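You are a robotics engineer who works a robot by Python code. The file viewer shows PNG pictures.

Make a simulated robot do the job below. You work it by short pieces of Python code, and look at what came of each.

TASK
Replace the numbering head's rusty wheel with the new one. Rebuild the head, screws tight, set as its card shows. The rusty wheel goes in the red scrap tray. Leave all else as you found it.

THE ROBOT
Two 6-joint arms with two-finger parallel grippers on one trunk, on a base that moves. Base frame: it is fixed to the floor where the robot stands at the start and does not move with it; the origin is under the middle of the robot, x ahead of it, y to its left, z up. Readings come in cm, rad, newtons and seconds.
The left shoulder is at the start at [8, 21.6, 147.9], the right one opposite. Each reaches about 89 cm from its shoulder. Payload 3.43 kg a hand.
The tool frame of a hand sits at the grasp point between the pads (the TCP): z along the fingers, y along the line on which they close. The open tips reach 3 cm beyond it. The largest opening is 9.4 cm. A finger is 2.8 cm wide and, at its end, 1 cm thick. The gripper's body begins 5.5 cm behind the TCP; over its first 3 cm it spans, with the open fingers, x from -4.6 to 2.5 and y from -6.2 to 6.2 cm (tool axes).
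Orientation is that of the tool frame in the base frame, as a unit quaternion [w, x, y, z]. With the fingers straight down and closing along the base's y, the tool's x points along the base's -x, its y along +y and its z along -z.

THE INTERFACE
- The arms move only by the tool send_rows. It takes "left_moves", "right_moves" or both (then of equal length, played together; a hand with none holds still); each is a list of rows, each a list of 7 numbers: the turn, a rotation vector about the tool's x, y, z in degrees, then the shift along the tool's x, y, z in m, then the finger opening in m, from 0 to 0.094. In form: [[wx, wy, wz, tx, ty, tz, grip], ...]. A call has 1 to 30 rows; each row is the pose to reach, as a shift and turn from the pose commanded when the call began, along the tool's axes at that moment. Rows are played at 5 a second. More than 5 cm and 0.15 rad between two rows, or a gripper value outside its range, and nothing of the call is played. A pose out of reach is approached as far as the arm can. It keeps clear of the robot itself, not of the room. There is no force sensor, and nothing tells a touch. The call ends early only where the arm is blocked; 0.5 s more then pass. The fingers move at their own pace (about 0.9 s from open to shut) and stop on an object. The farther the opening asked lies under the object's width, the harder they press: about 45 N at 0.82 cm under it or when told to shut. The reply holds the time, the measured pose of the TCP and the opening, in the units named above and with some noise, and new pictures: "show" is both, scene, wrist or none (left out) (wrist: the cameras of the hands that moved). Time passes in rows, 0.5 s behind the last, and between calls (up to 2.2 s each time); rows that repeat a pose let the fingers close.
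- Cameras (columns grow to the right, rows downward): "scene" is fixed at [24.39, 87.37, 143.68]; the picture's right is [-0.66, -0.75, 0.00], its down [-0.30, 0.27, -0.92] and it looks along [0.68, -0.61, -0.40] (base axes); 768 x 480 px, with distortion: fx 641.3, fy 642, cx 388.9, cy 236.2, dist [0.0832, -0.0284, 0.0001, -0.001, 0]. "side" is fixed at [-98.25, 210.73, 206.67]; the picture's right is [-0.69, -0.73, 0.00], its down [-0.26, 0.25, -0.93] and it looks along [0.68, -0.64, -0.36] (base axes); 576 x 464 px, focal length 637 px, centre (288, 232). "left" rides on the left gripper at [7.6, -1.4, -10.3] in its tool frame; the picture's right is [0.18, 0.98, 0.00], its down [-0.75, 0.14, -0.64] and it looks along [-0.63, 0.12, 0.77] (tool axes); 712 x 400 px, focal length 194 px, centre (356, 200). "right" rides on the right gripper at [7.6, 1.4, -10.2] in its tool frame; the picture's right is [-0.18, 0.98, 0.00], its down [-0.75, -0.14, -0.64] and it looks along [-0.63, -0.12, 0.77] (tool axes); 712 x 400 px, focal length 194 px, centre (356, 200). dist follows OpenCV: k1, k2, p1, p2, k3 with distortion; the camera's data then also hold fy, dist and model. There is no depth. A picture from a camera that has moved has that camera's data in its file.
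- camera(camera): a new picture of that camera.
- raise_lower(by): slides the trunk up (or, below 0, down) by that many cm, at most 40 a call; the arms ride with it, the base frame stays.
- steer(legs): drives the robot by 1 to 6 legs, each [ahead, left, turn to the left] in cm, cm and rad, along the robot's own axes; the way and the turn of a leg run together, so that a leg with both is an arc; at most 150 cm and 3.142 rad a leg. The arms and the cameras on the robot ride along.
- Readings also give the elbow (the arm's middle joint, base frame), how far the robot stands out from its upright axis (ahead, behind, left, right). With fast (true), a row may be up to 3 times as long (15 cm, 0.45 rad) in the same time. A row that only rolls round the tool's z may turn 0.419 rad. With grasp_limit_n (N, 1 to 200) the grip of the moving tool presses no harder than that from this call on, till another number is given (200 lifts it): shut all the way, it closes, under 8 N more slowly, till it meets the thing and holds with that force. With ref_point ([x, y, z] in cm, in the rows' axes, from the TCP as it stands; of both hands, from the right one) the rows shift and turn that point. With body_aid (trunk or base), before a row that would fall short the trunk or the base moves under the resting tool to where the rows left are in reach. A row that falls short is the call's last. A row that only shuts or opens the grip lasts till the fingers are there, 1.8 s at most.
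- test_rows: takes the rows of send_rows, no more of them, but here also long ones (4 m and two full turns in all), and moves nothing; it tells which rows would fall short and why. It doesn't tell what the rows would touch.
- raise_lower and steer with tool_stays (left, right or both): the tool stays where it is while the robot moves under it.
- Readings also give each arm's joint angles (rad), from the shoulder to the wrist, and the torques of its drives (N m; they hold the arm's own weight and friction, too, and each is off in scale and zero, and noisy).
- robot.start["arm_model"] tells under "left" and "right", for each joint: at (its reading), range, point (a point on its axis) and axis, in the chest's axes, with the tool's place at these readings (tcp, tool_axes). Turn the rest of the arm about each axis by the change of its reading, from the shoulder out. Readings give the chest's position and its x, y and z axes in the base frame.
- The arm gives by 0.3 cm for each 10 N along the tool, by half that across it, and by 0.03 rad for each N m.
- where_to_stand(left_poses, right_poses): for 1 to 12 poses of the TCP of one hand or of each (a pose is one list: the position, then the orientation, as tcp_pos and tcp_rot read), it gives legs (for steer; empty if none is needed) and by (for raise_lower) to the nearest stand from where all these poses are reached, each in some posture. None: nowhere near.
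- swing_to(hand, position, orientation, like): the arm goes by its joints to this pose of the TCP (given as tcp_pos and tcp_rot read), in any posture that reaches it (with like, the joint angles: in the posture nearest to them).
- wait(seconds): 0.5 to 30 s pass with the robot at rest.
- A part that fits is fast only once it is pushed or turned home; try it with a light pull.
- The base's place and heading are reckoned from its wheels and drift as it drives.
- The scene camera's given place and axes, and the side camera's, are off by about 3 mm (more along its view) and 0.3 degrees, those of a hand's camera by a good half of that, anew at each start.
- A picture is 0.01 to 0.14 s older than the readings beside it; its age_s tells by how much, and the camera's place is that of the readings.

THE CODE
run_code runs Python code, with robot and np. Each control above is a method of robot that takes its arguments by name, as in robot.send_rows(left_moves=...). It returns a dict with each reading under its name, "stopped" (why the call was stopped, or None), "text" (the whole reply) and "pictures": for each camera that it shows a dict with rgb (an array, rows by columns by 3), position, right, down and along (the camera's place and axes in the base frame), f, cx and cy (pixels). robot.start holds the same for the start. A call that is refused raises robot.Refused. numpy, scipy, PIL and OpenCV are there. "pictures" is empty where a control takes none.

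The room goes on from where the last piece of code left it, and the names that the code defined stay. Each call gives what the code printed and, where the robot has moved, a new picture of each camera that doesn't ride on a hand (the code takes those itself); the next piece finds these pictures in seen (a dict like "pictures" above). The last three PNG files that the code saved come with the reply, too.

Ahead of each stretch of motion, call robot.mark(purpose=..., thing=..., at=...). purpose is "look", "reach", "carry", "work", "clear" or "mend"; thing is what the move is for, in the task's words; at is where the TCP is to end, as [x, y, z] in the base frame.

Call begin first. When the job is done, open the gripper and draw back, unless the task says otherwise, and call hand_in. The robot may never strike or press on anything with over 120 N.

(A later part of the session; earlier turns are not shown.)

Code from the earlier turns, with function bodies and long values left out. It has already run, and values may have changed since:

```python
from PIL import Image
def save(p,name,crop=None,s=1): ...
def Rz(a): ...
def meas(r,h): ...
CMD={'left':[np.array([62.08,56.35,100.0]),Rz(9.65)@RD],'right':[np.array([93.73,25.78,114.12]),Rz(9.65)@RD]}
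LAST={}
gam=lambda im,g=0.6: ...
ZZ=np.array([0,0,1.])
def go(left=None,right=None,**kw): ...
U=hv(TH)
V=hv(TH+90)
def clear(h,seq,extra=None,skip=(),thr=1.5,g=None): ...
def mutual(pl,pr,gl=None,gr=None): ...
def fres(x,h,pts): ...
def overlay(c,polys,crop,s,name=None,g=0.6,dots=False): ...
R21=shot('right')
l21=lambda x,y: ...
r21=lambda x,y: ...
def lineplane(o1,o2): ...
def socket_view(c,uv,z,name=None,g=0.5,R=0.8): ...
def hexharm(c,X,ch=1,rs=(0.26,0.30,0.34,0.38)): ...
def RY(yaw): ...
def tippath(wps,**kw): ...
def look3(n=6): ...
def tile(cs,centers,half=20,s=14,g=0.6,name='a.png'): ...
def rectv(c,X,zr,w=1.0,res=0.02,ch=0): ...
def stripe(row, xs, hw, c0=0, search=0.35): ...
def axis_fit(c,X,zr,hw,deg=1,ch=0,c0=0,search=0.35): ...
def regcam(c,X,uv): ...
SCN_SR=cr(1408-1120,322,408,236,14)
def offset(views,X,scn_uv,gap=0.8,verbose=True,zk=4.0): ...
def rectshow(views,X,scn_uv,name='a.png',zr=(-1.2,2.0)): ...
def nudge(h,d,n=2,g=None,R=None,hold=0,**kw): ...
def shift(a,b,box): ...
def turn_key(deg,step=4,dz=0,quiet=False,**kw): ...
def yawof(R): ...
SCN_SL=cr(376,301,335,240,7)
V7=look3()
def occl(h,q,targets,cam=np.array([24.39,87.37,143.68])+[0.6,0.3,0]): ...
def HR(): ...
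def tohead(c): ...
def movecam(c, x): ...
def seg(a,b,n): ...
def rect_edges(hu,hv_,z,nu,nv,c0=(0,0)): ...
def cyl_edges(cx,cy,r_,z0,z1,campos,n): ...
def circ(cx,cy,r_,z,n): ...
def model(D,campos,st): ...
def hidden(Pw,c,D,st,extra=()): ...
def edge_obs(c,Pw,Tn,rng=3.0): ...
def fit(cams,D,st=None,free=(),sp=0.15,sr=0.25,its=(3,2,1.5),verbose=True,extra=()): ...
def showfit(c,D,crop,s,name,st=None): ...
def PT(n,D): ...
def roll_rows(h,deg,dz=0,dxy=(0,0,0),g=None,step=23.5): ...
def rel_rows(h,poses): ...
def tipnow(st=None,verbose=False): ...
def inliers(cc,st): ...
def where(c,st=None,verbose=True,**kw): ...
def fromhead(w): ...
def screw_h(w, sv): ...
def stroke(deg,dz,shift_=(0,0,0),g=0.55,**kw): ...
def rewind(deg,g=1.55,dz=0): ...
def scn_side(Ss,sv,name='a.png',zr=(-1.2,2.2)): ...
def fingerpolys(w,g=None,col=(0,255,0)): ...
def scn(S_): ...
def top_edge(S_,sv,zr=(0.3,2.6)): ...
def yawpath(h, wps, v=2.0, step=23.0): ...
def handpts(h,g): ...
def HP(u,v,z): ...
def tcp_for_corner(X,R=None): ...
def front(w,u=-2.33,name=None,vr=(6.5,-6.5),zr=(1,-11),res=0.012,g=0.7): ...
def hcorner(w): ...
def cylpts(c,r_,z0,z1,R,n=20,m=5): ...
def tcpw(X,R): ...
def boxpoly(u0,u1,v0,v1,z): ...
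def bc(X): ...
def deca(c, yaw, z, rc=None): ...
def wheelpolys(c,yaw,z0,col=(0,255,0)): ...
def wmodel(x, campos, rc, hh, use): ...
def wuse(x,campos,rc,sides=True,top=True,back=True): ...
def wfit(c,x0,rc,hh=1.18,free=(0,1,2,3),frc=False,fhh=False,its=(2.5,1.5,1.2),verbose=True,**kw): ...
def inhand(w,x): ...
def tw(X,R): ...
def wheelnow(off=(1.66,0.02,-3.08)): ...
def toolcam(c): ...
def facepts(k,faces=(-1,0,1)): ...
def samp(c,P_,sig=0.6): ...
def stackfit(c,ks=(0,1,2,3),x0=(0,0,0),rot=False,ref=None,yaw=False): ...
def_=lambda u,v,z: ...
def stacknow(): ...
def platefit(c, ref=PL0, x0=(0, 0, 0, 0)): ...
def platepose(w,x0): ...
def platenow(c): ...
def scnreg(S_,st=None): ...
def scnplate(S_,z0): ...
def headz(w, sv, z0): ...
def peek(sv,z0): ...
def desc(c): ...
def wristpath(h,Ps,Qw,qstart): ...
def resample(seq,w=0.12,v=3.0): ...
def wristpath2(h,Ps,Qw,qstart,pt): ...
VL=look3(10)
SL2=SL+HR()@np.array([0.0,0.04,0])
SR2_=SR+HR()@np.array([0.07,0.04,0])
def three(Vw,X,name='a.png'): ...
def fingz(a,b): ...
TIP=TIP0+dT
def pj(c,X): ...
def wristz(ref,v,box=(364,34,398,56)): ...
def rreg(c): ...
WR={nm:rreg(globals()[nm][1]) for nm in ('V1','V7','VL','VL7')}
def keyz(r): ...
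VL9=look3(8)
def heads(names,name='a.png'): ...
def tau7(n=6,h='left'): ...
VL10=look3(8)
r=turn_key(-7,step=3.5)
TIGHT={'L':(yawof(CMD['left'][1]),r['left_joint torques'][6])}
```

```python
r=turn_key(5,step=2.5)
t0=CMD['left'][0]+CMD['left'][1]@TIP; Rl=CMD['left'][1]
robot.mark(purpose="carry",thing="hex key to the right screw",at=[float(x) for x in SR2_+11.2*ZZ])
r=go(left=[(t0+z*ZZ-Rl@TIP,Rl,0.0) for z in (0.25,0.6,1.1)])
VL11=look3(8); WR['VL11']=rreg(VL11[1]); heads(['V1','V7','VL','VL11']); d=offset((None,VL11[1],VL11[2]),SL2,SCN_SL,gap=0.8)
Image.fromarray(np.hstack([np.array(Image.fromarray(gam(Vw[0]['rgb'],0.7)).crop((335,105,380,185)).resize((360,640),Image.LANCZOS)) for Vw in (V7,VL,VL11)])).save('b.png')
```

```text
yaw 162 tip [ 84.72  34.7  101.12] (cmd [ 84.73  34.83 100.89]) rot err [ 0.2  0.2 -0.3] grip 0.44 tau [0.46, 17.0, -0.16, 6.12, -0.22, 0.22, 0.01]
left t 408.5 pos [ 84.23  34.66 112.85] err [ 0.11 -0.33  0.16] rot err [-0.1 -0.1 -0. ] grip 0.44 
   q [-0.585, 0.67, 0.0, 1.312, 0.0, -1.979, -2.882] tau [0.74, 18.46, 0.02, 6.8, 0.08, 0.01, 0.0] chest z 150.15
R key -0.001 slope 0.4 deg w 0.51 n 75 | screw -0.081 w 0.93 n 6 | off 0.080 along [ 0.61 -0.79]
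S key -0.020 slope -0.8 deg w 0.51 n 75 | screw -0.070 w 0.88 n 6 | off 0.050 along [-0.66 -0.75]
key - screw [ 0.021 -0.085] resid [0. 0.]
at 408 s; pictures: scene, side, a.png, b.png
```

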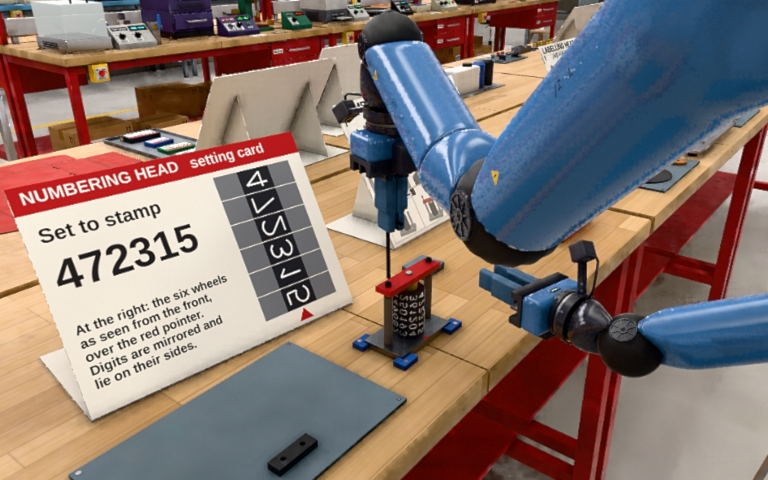

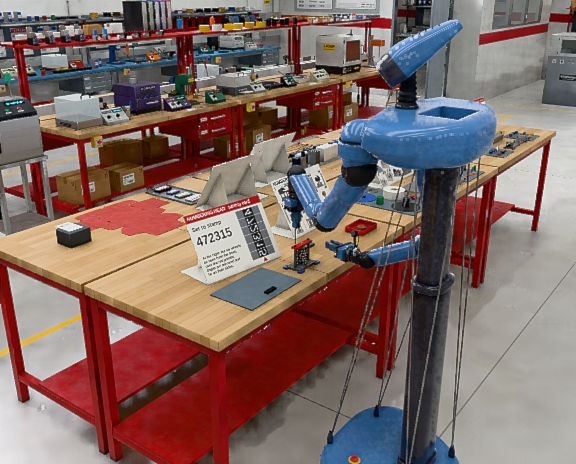

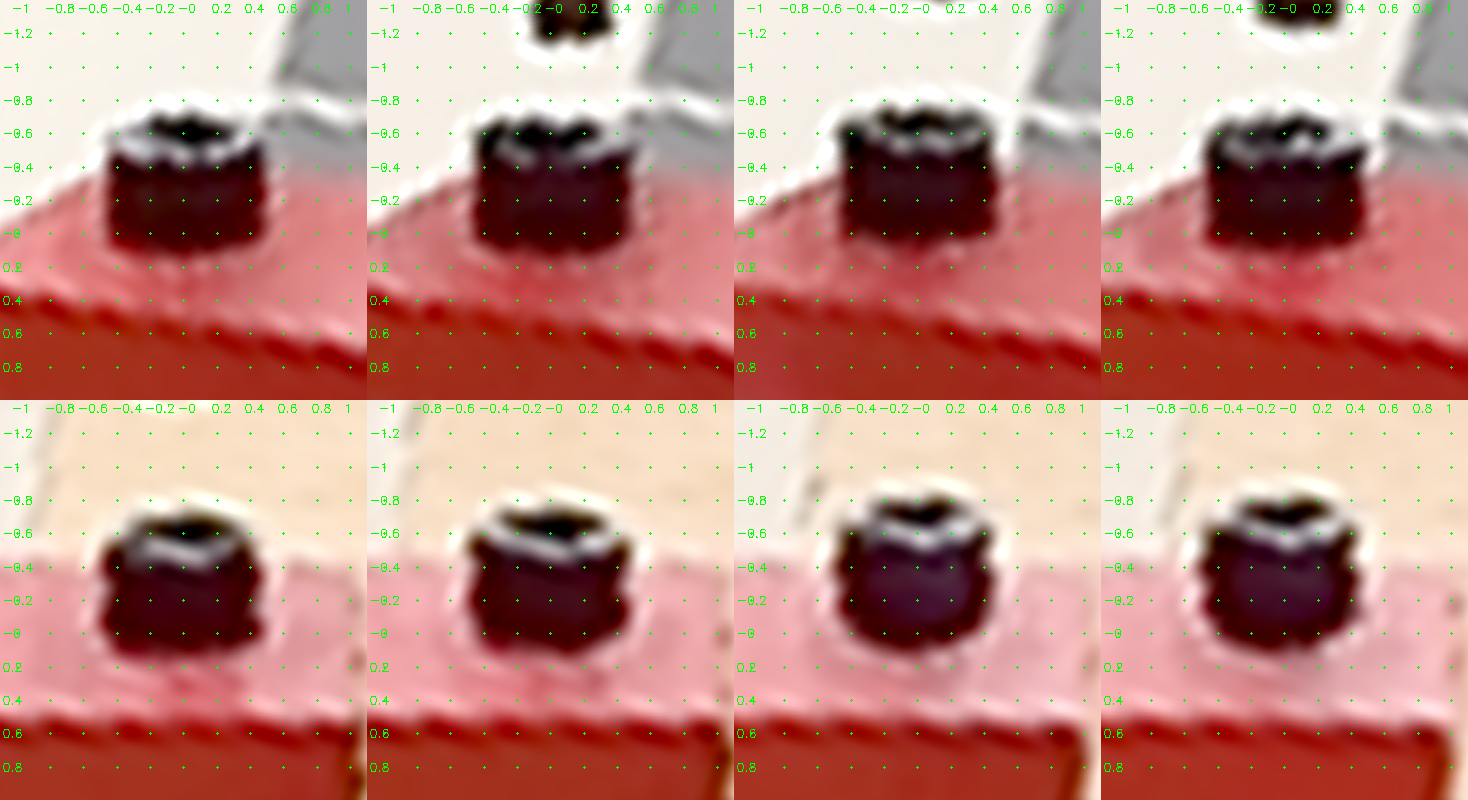

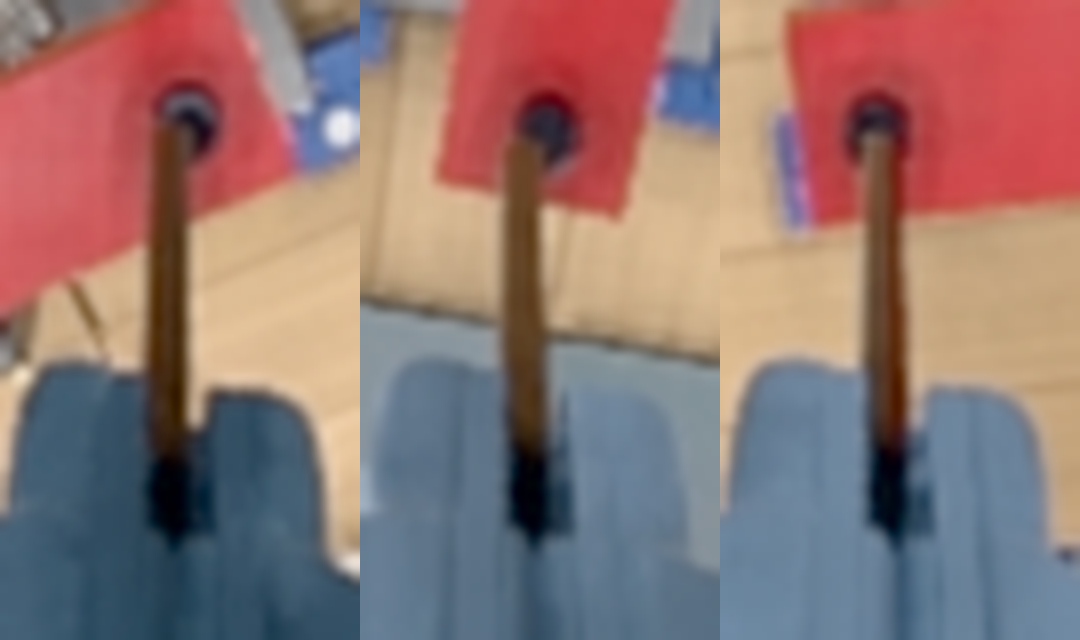

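```python
p0,Rl=CMD['left']; y0=yawof(Rl)-360; y1=122
R1=Rl@Rz(-(y1-y0)); tR=np.array([86.57,25.2,101.85]); p1=tR-R1@TIP
seq=yawpath('left',[(p0+0.35*ZZ+0.1*(p1-p0),35,0.0),(p1+0.55*ZZ-0.1*(p1-p0),y1-y0-45,0.0),(p1+0.2*ZZ,y1-y0-8,0.0)],v=2.0,step=22.0)+[(p1,R1,0.0)]
print(len(seq),yawof(R1)); clear('left',seq,extra=np.array([TIP*[1,1,0]+[0,0,z] for z in np.arange(3,10.71,0.2)]),thr=1.0); mutual(seq,[(CMD['right'][0],CMD['right'][1],2.0)])
r=go(left=seq,fast=True)
VR=look3(10); d=offset((None,VR[1],VR[2]),SR2_,SCN_SR,gap=0.6); three(VR,SR2_)
```

```text
16 122.0
clearance left {('load', 'scrL'): (0.94, 0), ('load', 'scrR'): (0.55, 15)}
hand to hand (10.3, 15)
left t 412.0 pos [ 86.38  25.61 112.55] err [ 0.18 -0.11  0.  ] rot err [-0.1  0.3 -0.4] grip 0.44 
   q [-0.709, 0.876, 0.0, 0.915, 0.003, -1.794, 2.822] tau [0.17, 20.61, -0.07, 7.52, -0.01, -0.04, -0.01] chest z 150.15
R key 0.042 slope 0.6 deg w 0.46 n 73 | screw 0.031 w 0.92 n 4 | off 0.011 along [ 0.25 -0.97]
S key -0.109 slope -0.4 deg w 0.48 n 75 | screw -0.003 w 0.91 n 6 | off -0.106 along [-0.71 -0.7 ]
key - screw [0.128 0.021] resid [ 0. -0.]
at 412 s; pictures: scene, side, a.png
```

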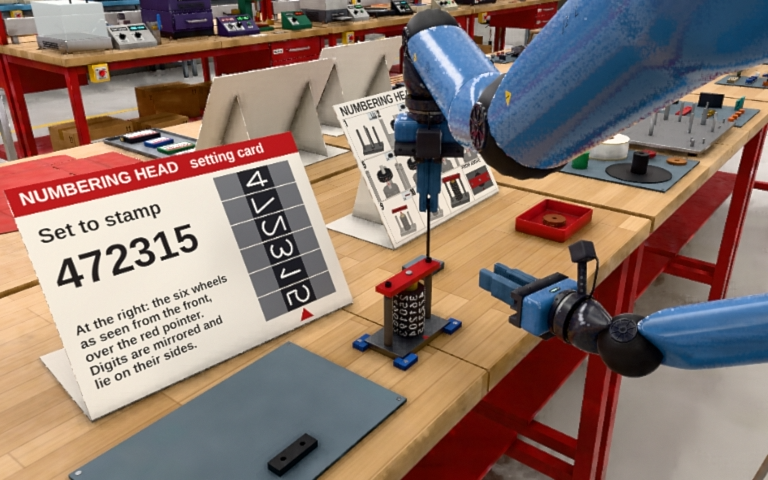

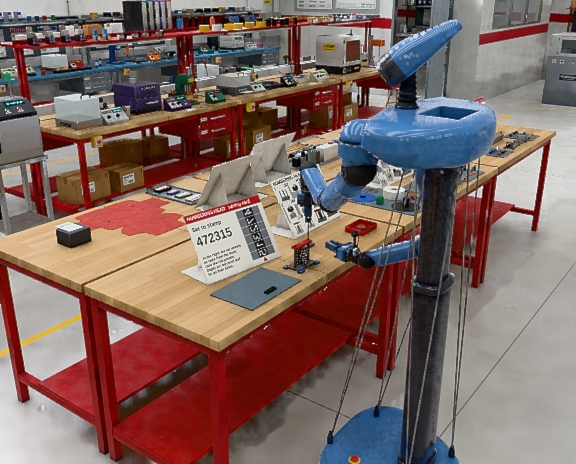

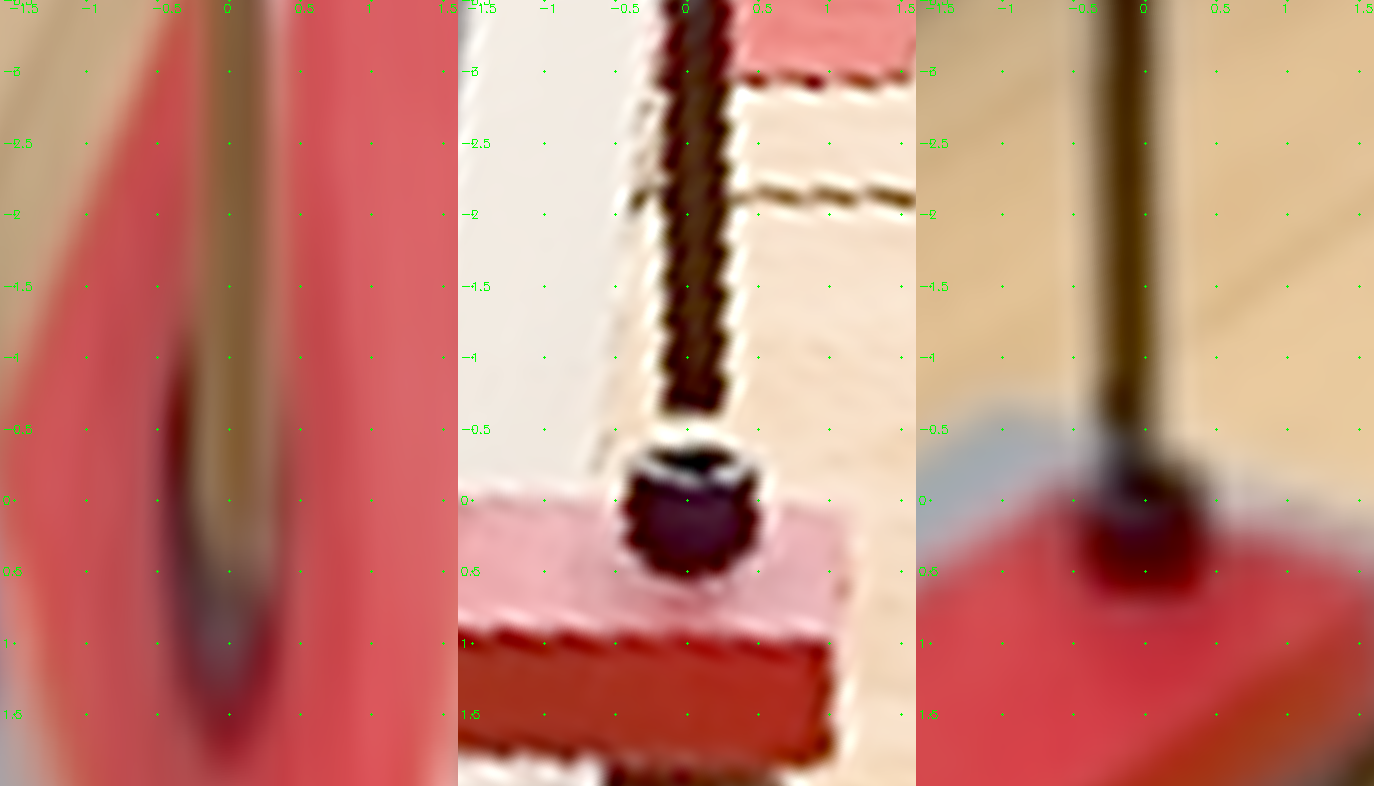

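```python
robot.mark(purpose="work",thing="right screw (tighten with hex key)",at=[float(x) for x in CMD['left'][0]-0.8*ZZ])
p0,Rl=CMD['left']; d=np.array([-0.09,-0.01,0])
r=go(left=[(p0+d-0.12*ZZ,Rl,0.0),(p0+d-0.35*ZZ,Rl,0.0),(p0+d-0.6*ZZ,Rl,0.0),(p0+d-0.8*ZZ,Rl,0.0)])
print(keyz(r))
r=turn_key(-35,step=6)
VR2=look3(8); d=offset((None,VR2[1],VR2[2]),SR2_,SCN_SR,gap=0.4); three(VR2,SR2_)
```

```text
left t 413.2 pos [ 86.19  25.66 112.21] err [ 0.08 -0.05  0.46] rot err [-0.1  0.2  0.1] grip 0.44 
   q [-0.709, 0.873, 0.0, 0.908, 0.003, -1.782, 2.831] tau [0.58, 17.43, -0.22, 6.0, -0.33, 0.21, 0.08] chest z 150.09
101.50960849007357
yaw 87 tip [ 86.61  25.14 101.55] (cmd [ 86.48  25.19 101.05]) rot err [-0.2  0.3 -0.1] grip 0.44 tau [0.52, 17.51, 0.11, 6.04, 0.01, 0.23, -0.01]
R key -0.023 slope 0.6 deg w 0.53 n 73 | screw -0.028 w 0.92 n 3 | off 0.005 along [ 0.24 -0.97]
S key -0.021 slope -0.1 deg w 0.49 n 75 | screw -0.009 w 0.91 n 6 | off -0.012 along [-0.71 -0.7 ]
key - screw [ 0.017 -0.001] resid [ 0. -0.]
at 415 s; pictures: scene, side, a.png
```

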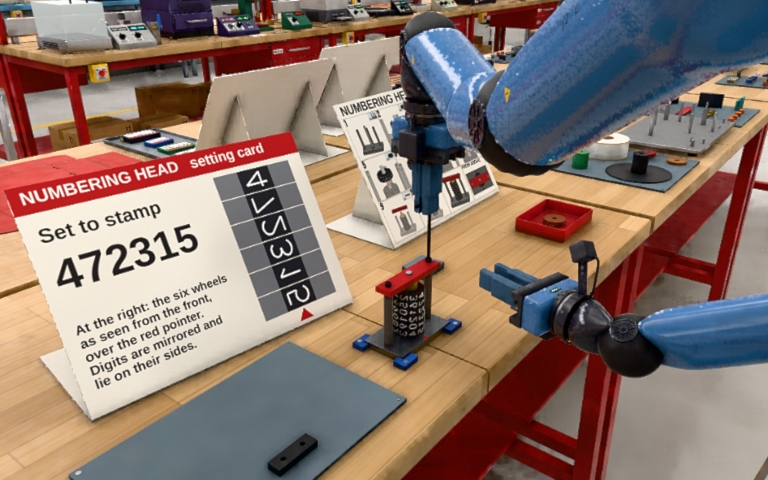

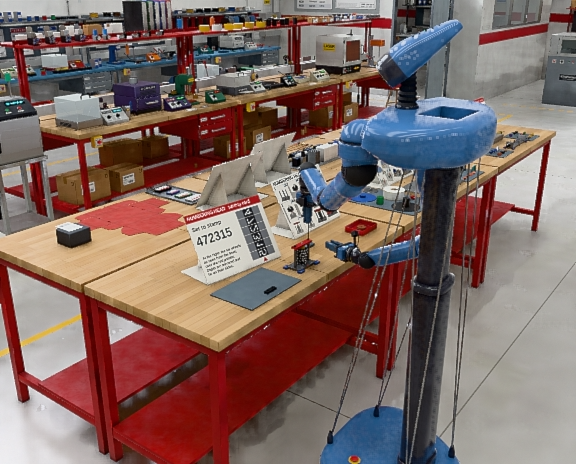

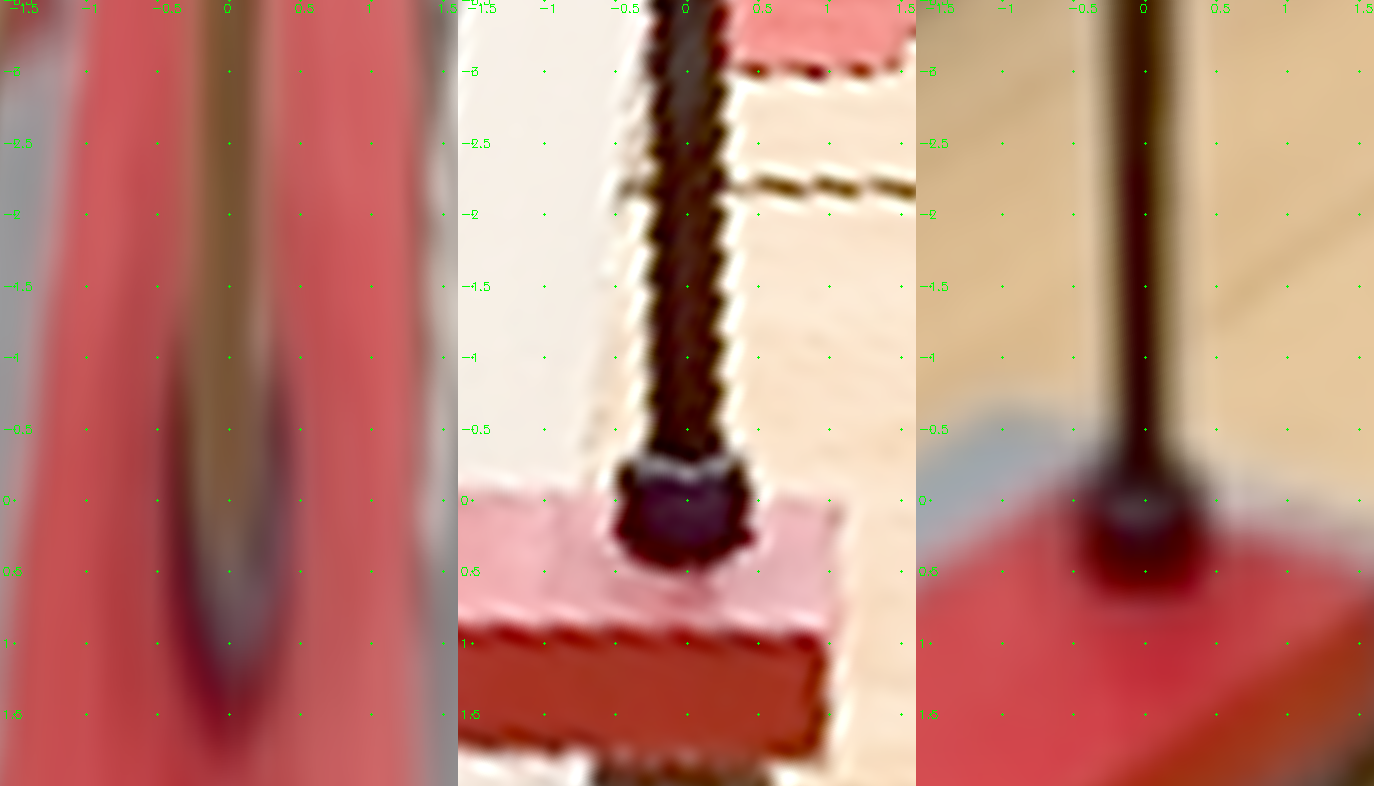

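```python
for dg in (-80,-60,-40,-30,-25,-20,-20):
    r=turn_key(dg,step=8,dz=-0.02)
    if r['left_joint torques'][6]<-0.17 or r['left_joint angles'][6]<-2.6: break
print(LAST['left_joint angles'])
VR3=look3(8); WR['VR3']=rreg(VR3[1]); heads(['V1','VL','VL11','VR3'])
```

```text
yaw 7 tip [ 86.64  24.95 101.38] (cmd [ 86.48  25.19 101.03]) rot err [-0.2 -0.1  0. ] grip 0.44 tau [0.37, 16.77, -0.04, 5.5, 0.05, 0.1, 0.03]
yaw -53 tip [ 86.64  25.19 101.4 ] (cmd [ 86.48  25.19 101.01]) rot err [-0.1  0.1  0. ] grip 0.44 tau [0.88, 17.81, 0.04, 5.49, -0.1, 0.15, 0.01]
yaw -93 tip [ 86.69  24.92 101.44] (cmd [ 86.48  25.19 100.99]) rot err [-0.2 -0.  -0.1] grip 0.44 tau [-0.04, 17.77, -0.31, 6.16, -0.15, 0.18, 0.04]
yaw -123 tip [ 86.59  25.1  101.52] (cmd [ 86.48  25.19 100.97]) rot err [-0.1 -0.3  0. ] grip 0.44 tau [0.03, 17.62, -0.1, 5.76, 0.0, 0.02, 0.0]
yaw -148 tip [ 86.68  24.98 101.4 ] (cmd [ 86.48  25.19 100.95]) rot err [-0.7 -0.1  0.1] grip 0.44 tau [0.81, 17.0, -0.13, 5.74, -0.43, -0.11, 0.01]
yaw -168 tip [ 86.59  25.02 101.37] (cmd [ 86.48  25.19 100.93]) rot err [-0.4  0.   0.3] grip 0.44 tau [0.86, 16.59, -0.37, 5.38, -0.21, 0.18, -0.02]
yaw 172 tip [ 86.54  25.13 101.24] (cmd [ 86.48  25.19 100.91]) rot err [-0.2 -0.  -0.2] grip 0.44 tau [1.26, 18.63, -0.16, 6.18, -0.59, 0.21, -0.01]
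[-0.716, 0.867, 0.0, 0.906, 0.005, -1.772, -2.576]
at 425 s; pictures: scene, side, a.png
```

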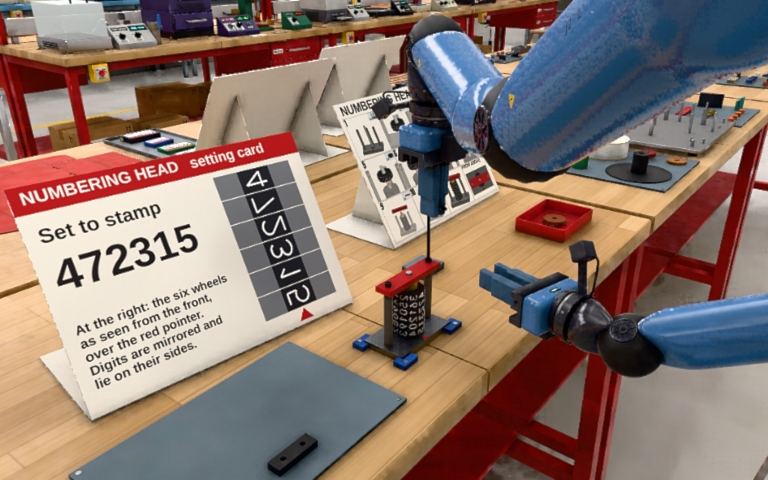

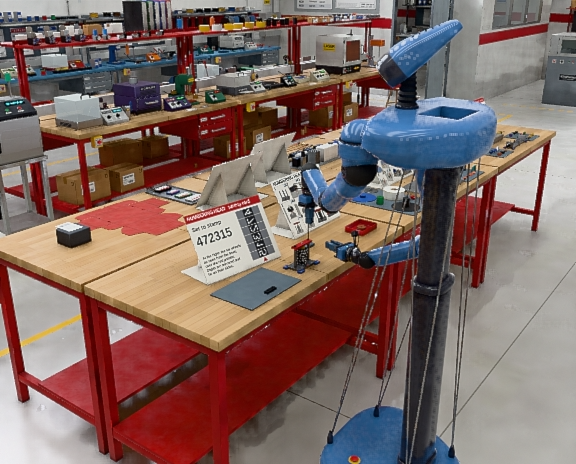

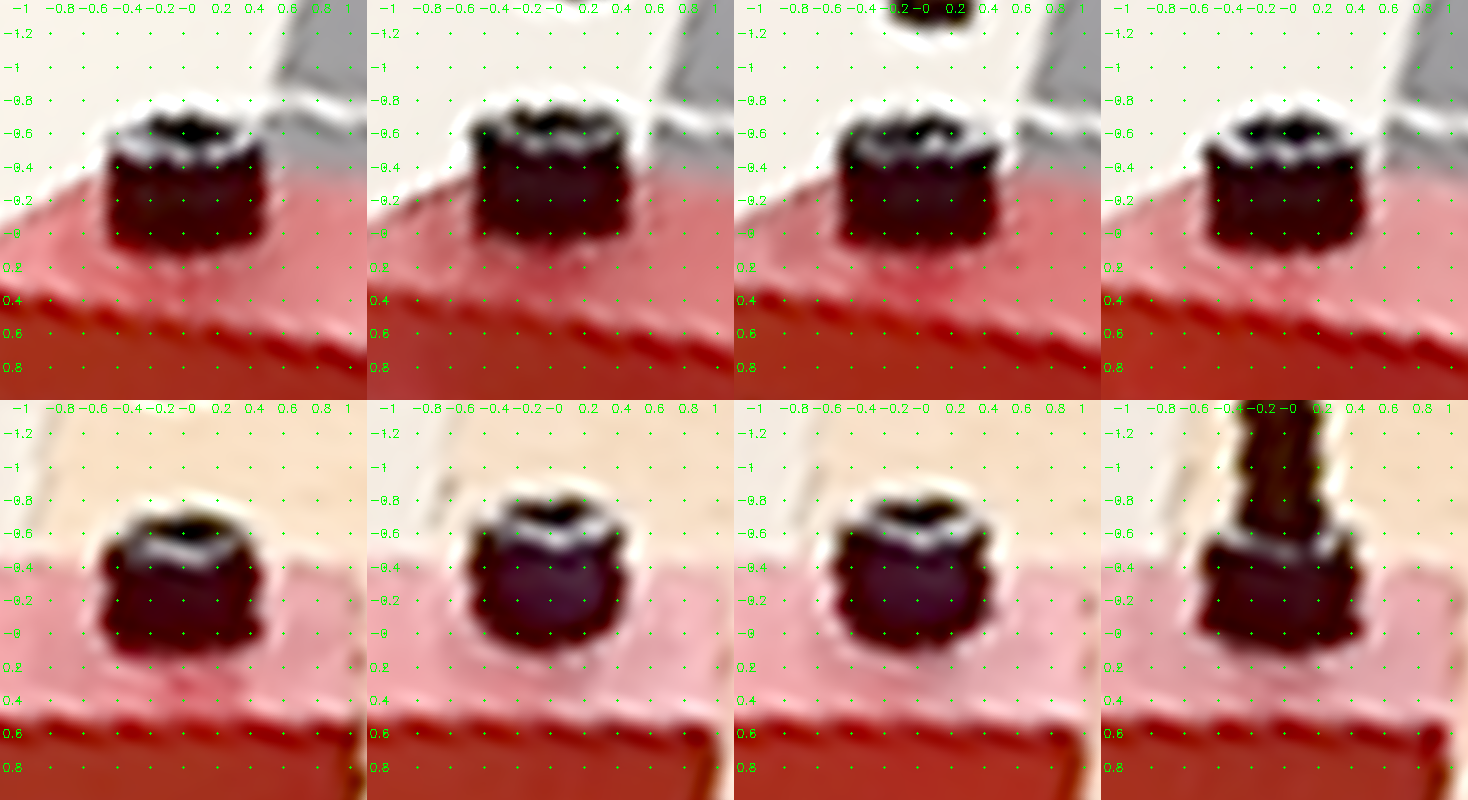

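```python
r=turn_key(-20,step=5); print(LAST['left_joint angles'])
```

```text
yaw 152 tip [ 86.61  25.05 101.12] (cmd [ 86.48  25.19 100.91]) rot err [-0.2  0.  -0. ] grip 0.44 tau [0.99, 17.83, 0.03, 6.44, -0.53, 0.33, -0.07]
[-0.714, 0.864, 0.0, 0.911, 0.003, -1.775, -2.929]
at 426 s; pictures: scene, side
```

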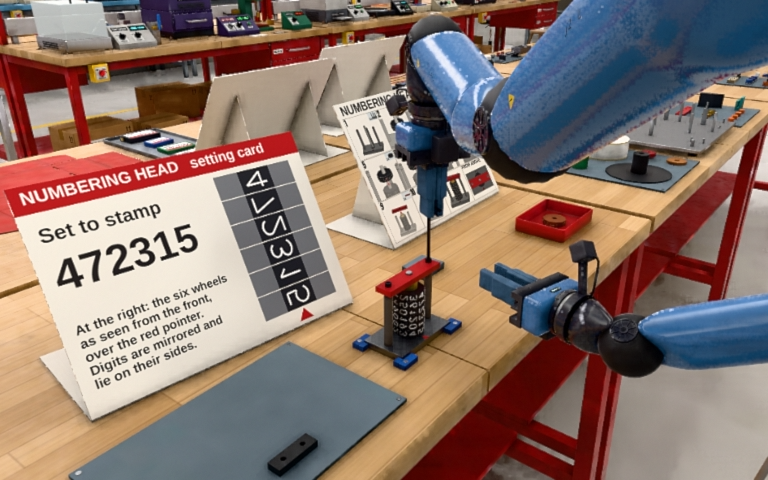

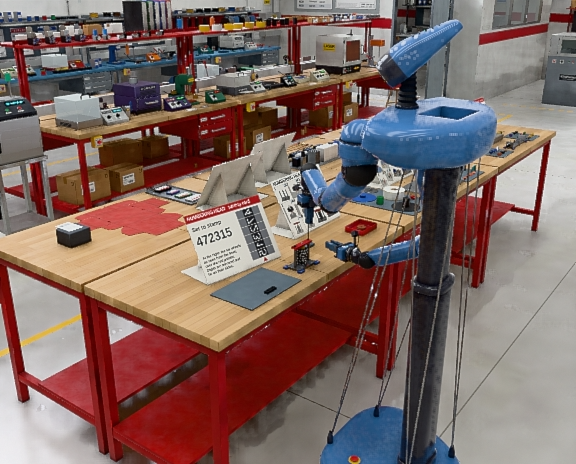

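```python
r=turn_key(3,step=3)
p0,Rl=CMD['left']; t0=p0+Rl@TIP
up=[(p0+z*ZZ,Rl,0.0) for z in (0.3,0.7,1.0)]
r=go(left=up,quiet=True)
seq=[]
for s in np.linspace(0,1,15)[1:]:
    R_=Rl@Rz(-302*s); seq.append((t0+1.0*ZZ-R_@TIP,R_,0.0))
r=go(left=seq,fast=True)
VR4=look3(8); d=offset((None,VR4[1],VR4[2]),SR2_,SCN_SR,gap=0.6); print(yawof(CMD['left'][1]))
```

```text
yaw 155 tip [ 86.61  25.07 101.12] (cmd [ 86.48  25.19 100.91]) rot err [-0.2  0.  -0.4] grip 0.44 tau [0.78, 17.57, -0.16, 6.1, -0.18, 0.13, 0.01]
left t 430.7 pos [ 86.38  25.75 112.69] err [ 0.01 -0.06  0.08] rot err [-0.1 -0.1  0. ] grip 0.44 
   q [-0.707, 0.874, 0.0, 0.918, 0.0, -1.791, 2.389] tau [-0.08, 20.98, -0.16, 7.25, -0.05, 0.03, 0.08] chest z 150.11
R key -0.016 slope 0.9 deg w 0.52 n 73 | screw -0.013 w 0.92 n 5 | off -0.004 along [ 0.25 -0.97]
S key -0.109 slope -0.0 deg w 0.51 n 75 | screw -0.009 w 0.94 n 6 | off -0.100 along [-0.71 -0.7 ]
key - screw [0.109 0.032] resid [-0.  0.]
97.0
at 431 s; pictures: scene, side
```

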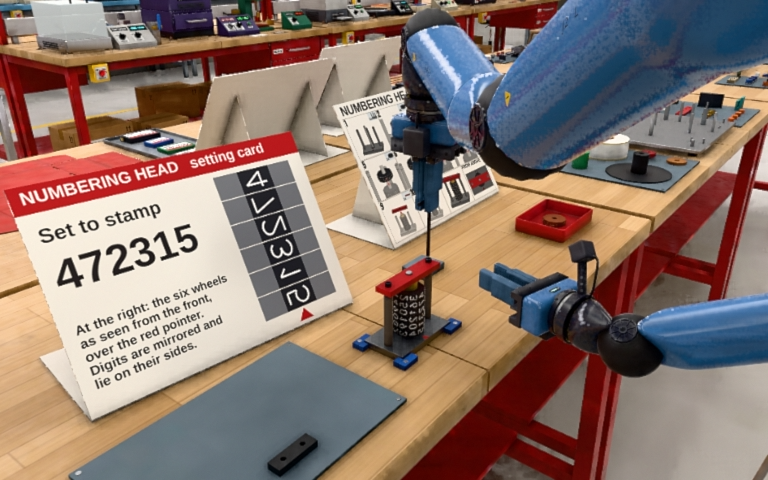

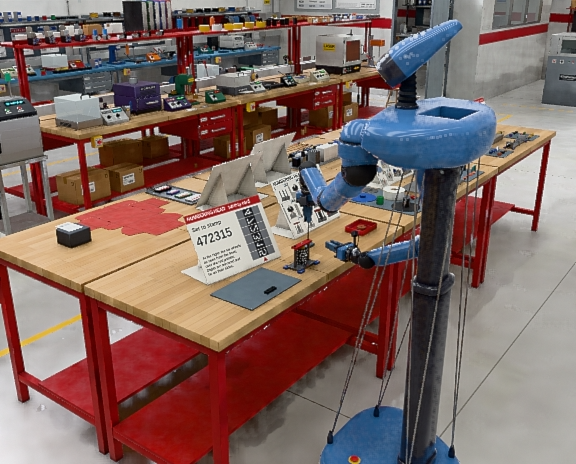

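```python
p0,Rl=CMD['left']; d=np.array([-0.08,-0.02,0])
r=go(left=[(p0+d-z*ZZ,Rl,0.0) for z in (0.15,0.45,0.75,1.0)])
print(keyz(r))
for dg in (-12,-15,-15):
    r=turn_key(dg,step=4)
    if r['left_joint torques'][6]<-0.3: break
```

```text
left t 431.6 pos [ 86.48  25.79 111.91] err [ 0.19 -0.    0.3 ] rot err [-0.2 -0.  -0.1] grip 0.44 
   q [-0.705, 0.871, 0.0, 0.902, 0.002, -1.77, 2.386] tau [-0.51, 19.47, -0.04, 6.47, -0.18, 0.17, 0.08] chest z 150.11
101.2118363793874
yaw 85 tip [ 86.48  25.07 101.12] (cmd [ 86.4   25.17 100.91]) rot err [-0.2 -0.3  0.2] grip 0.44 tau [-0.05, 18.63, -0.07, 6.6, 0.17, 0.01, -0.09]
yaw 70 tip [ 86.43  25.11 101.22] (cmd [ 86.4   25.17 100.91]) rot err [-0.1 -0.2  0.4] grip 0.44 tau [-0.51, 18.4, -0.24, 6.59, 0.28, -0.01, -0.23]
yaw 55 tip [ 86.55  25.21 101.13] (cmd [ 86.4   25.17 100.91]) rot err [-0.3 -0.2  0.7] grip 0.44 tau [-1.7, 18.24, -0.05, 6.33, 0.49, -0.08, -0.4]
at 435 s; pictures: scene, side
```

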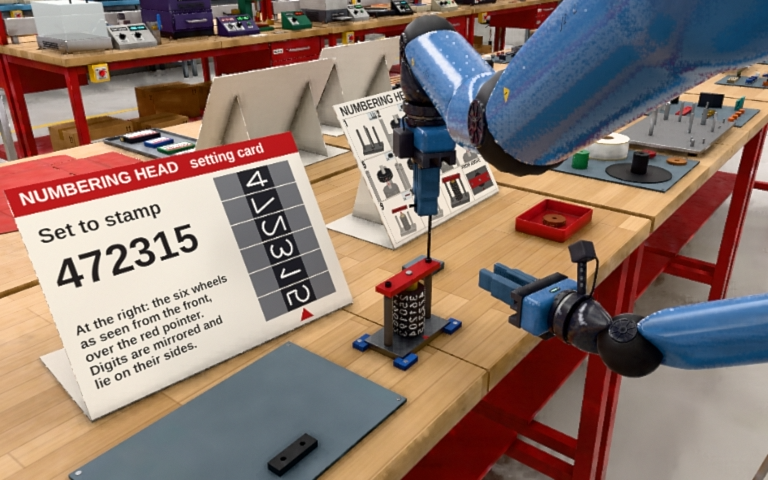

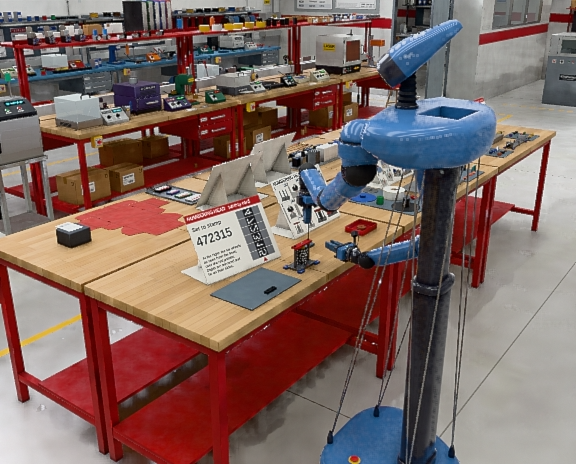

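```python
for dg in (-13,-7,-5):
    r=turn_key(dg,step=4)
    if r['left_joint torques'][6]<-0.62 or r['left_gripper_width']>0.47: break
TIGHT['R']=(yawof(CMD['left'][1]),r['left_joint torques'][6]); print(TIGHT)
VR5=look3(8); WR['VR5']=rreg(VR5[1]); heads(['V1','VL','VR3','VR5']); print(scnreg(VR5[2]))
```

```text
yaw 42 tip [ 86.55  25.14 101.05] (cmd [ 86.4   25.17 100.91]) rot err [-0.1 -0.1  0.8] grip 0.45 tau [-2.29, 18.69, -0.06, 5.92, 0.48, -0.07, -0.51]
yaw 35 tip [ 86.57  25.16 101.05] (cmd [ 86.4   25.17 100.91]) rot err [-0.1 -0.2  1.1] grip 0.45 tau [-2.86, 18.1, -0.01, 5.94, 0.73, -0.35, -0.61]
yaw 30 tip [ 86.5   25.14 101.16] (cmd [ 86.4   25.17 100.91]) rot err [-0.2 -0.1  1.3] grip 0.45 tau [-1.35, 17.69, -0.1, 5.5, 0.49, -0.36, -0.66]
{'L': (np.float64(157.0), -0.63), 'R': (np.float64(30.0), -0.66)}
(array([-0.00479254,  0.03213527, -0.53831606]), np.int64(118), np.float64(0.2248220031376558))
at 437 s; pictures: scene, side, a.png
```

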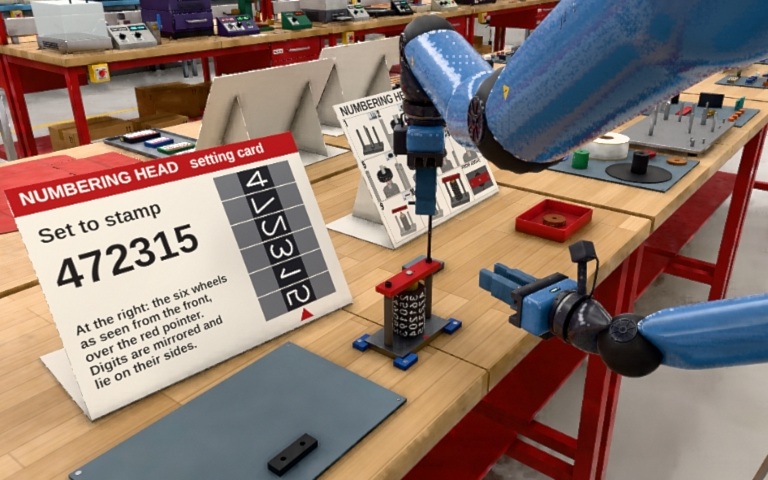

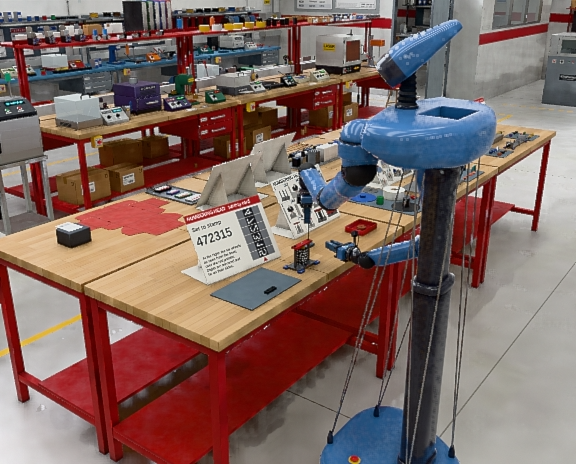

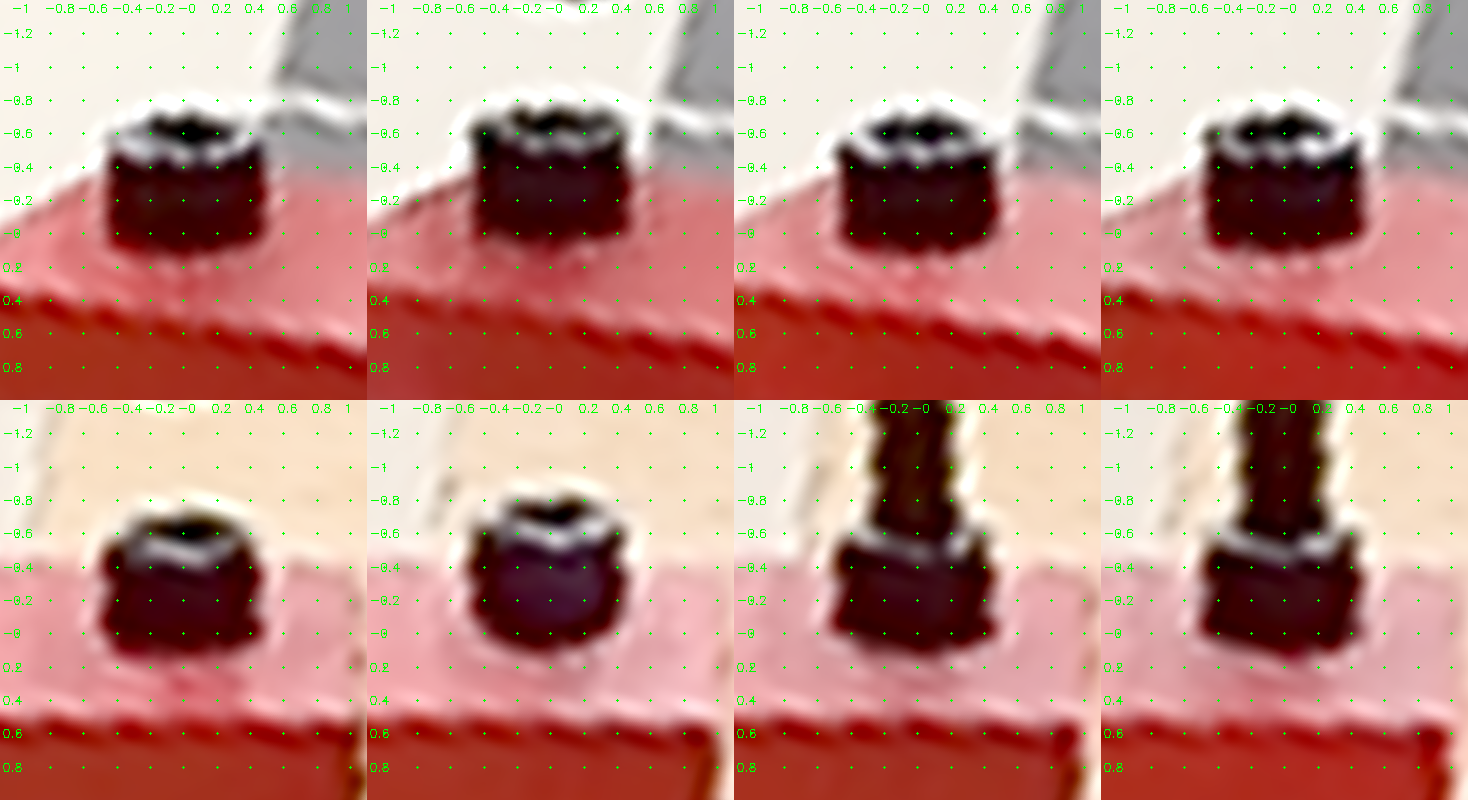

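```python
r=turn_key(5,step=2.5)
TIP=np.array([TIP[0],TIP[1],10.9])
pRm,RRm=meas(LAST,'right'); tipG=pRm+RRm@np.array([-1.6,0,2.55]); print(bc(tipG))
errL=np.array([-0.05,-0.1,0.1])
t0=CMD['left'][0]+CMD['left'][1]@TIP; Rl=CMD['left'][1]; RL2=RY(45); zR=RRm[:,2]
tg=tipG-errL
pl=tippath([(t0+0.5*ZZ,Rl,None,0.35),(t0+1.4*ZZ,Rl,None,0.7),(t0+1.5*ZZ-2.6*U-1.0*V,RY(39),None,1.8),(tg+2.2*zR+0.9*ZZ,RL2,None,2.0),(tg,RL2,None,1.0)])
KEYPTS=np.array([TIP*[1,1,0]+[0,0,z] for z in np.arange(3,10.91,0.2)])
print(len(pl)); clear('left',pl[4:],extra=KEYPTS,thr=1.5); mutual(pl,[(CMD['right'][0],CMD['right'][1],2.0)])
for p,R,g in pl: print((RRm.T@(p+R@TIP-pRm)).round(2))
robot.mark(purpose="carry",thing="hex key (hand back to the right hand)",at=[float(x) for x in pl[-1][0]])
r=go(left=pl)
VH=look3(8)
Image.fromarray(np.hstack([np.array(Image.fromarray(gam(c['rgb'],0.7)).crop((300,60,400,200)).resize((700,980),Image.LANCZOS)) for c in (R21,VH[1])])).save('a.png'); save(VH[2],'b.png',crop=(440,200,560,310),s=9); save(VH[0],'c.png',crop=(300,60,420,200),s=7)
```

```text
yaw 35 tip [ 86.5   25.12 101.16] (cmd [ 86.4   25.17 100.91]) rot err [-0.2 -0.1 -0.4] grip 0.39 tau [-0.14, 18.17, -0.06, 6.53, 0.18, 0.12, 0.07]
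[-9.02 -7.98 98.56]
11
clearance left {}
hand to hand (4.9, 10)
[ 0.65 -5.35 10.3 ]
[ 0.95 -5.35 10.3 ]
[ 1.68 -5.35 10.3 ]
[ 2.02 -5.09  9.9 ]
[ 2.06 -3.78  8.09]
[ 1.39 -2.27  6.82]
[ 0.02 -0.69  5.67]
[-0.9  -0.09  4.6 ]
[-1.39 -0.04  3.6 ]
[-1.65 -0.07  2.88]
[-1.7  -0.1   2.59]
left t 440.6 pos [ 78.93  20.92 109.38] err [0.15 0.01 0.02] rot err [ 0.   0.2 -0.1] grip 0.39 
   q [-0.843, 0.721, 0.0, 1.108, 0.0, -1.831, 1.616] tau [0.12, 19.28, -0.09, 7.24, 0.04, -0.15, 0.06] chest z 150.16
at 441 s; pictures: scene, side, a.png, b.png, c.png
```

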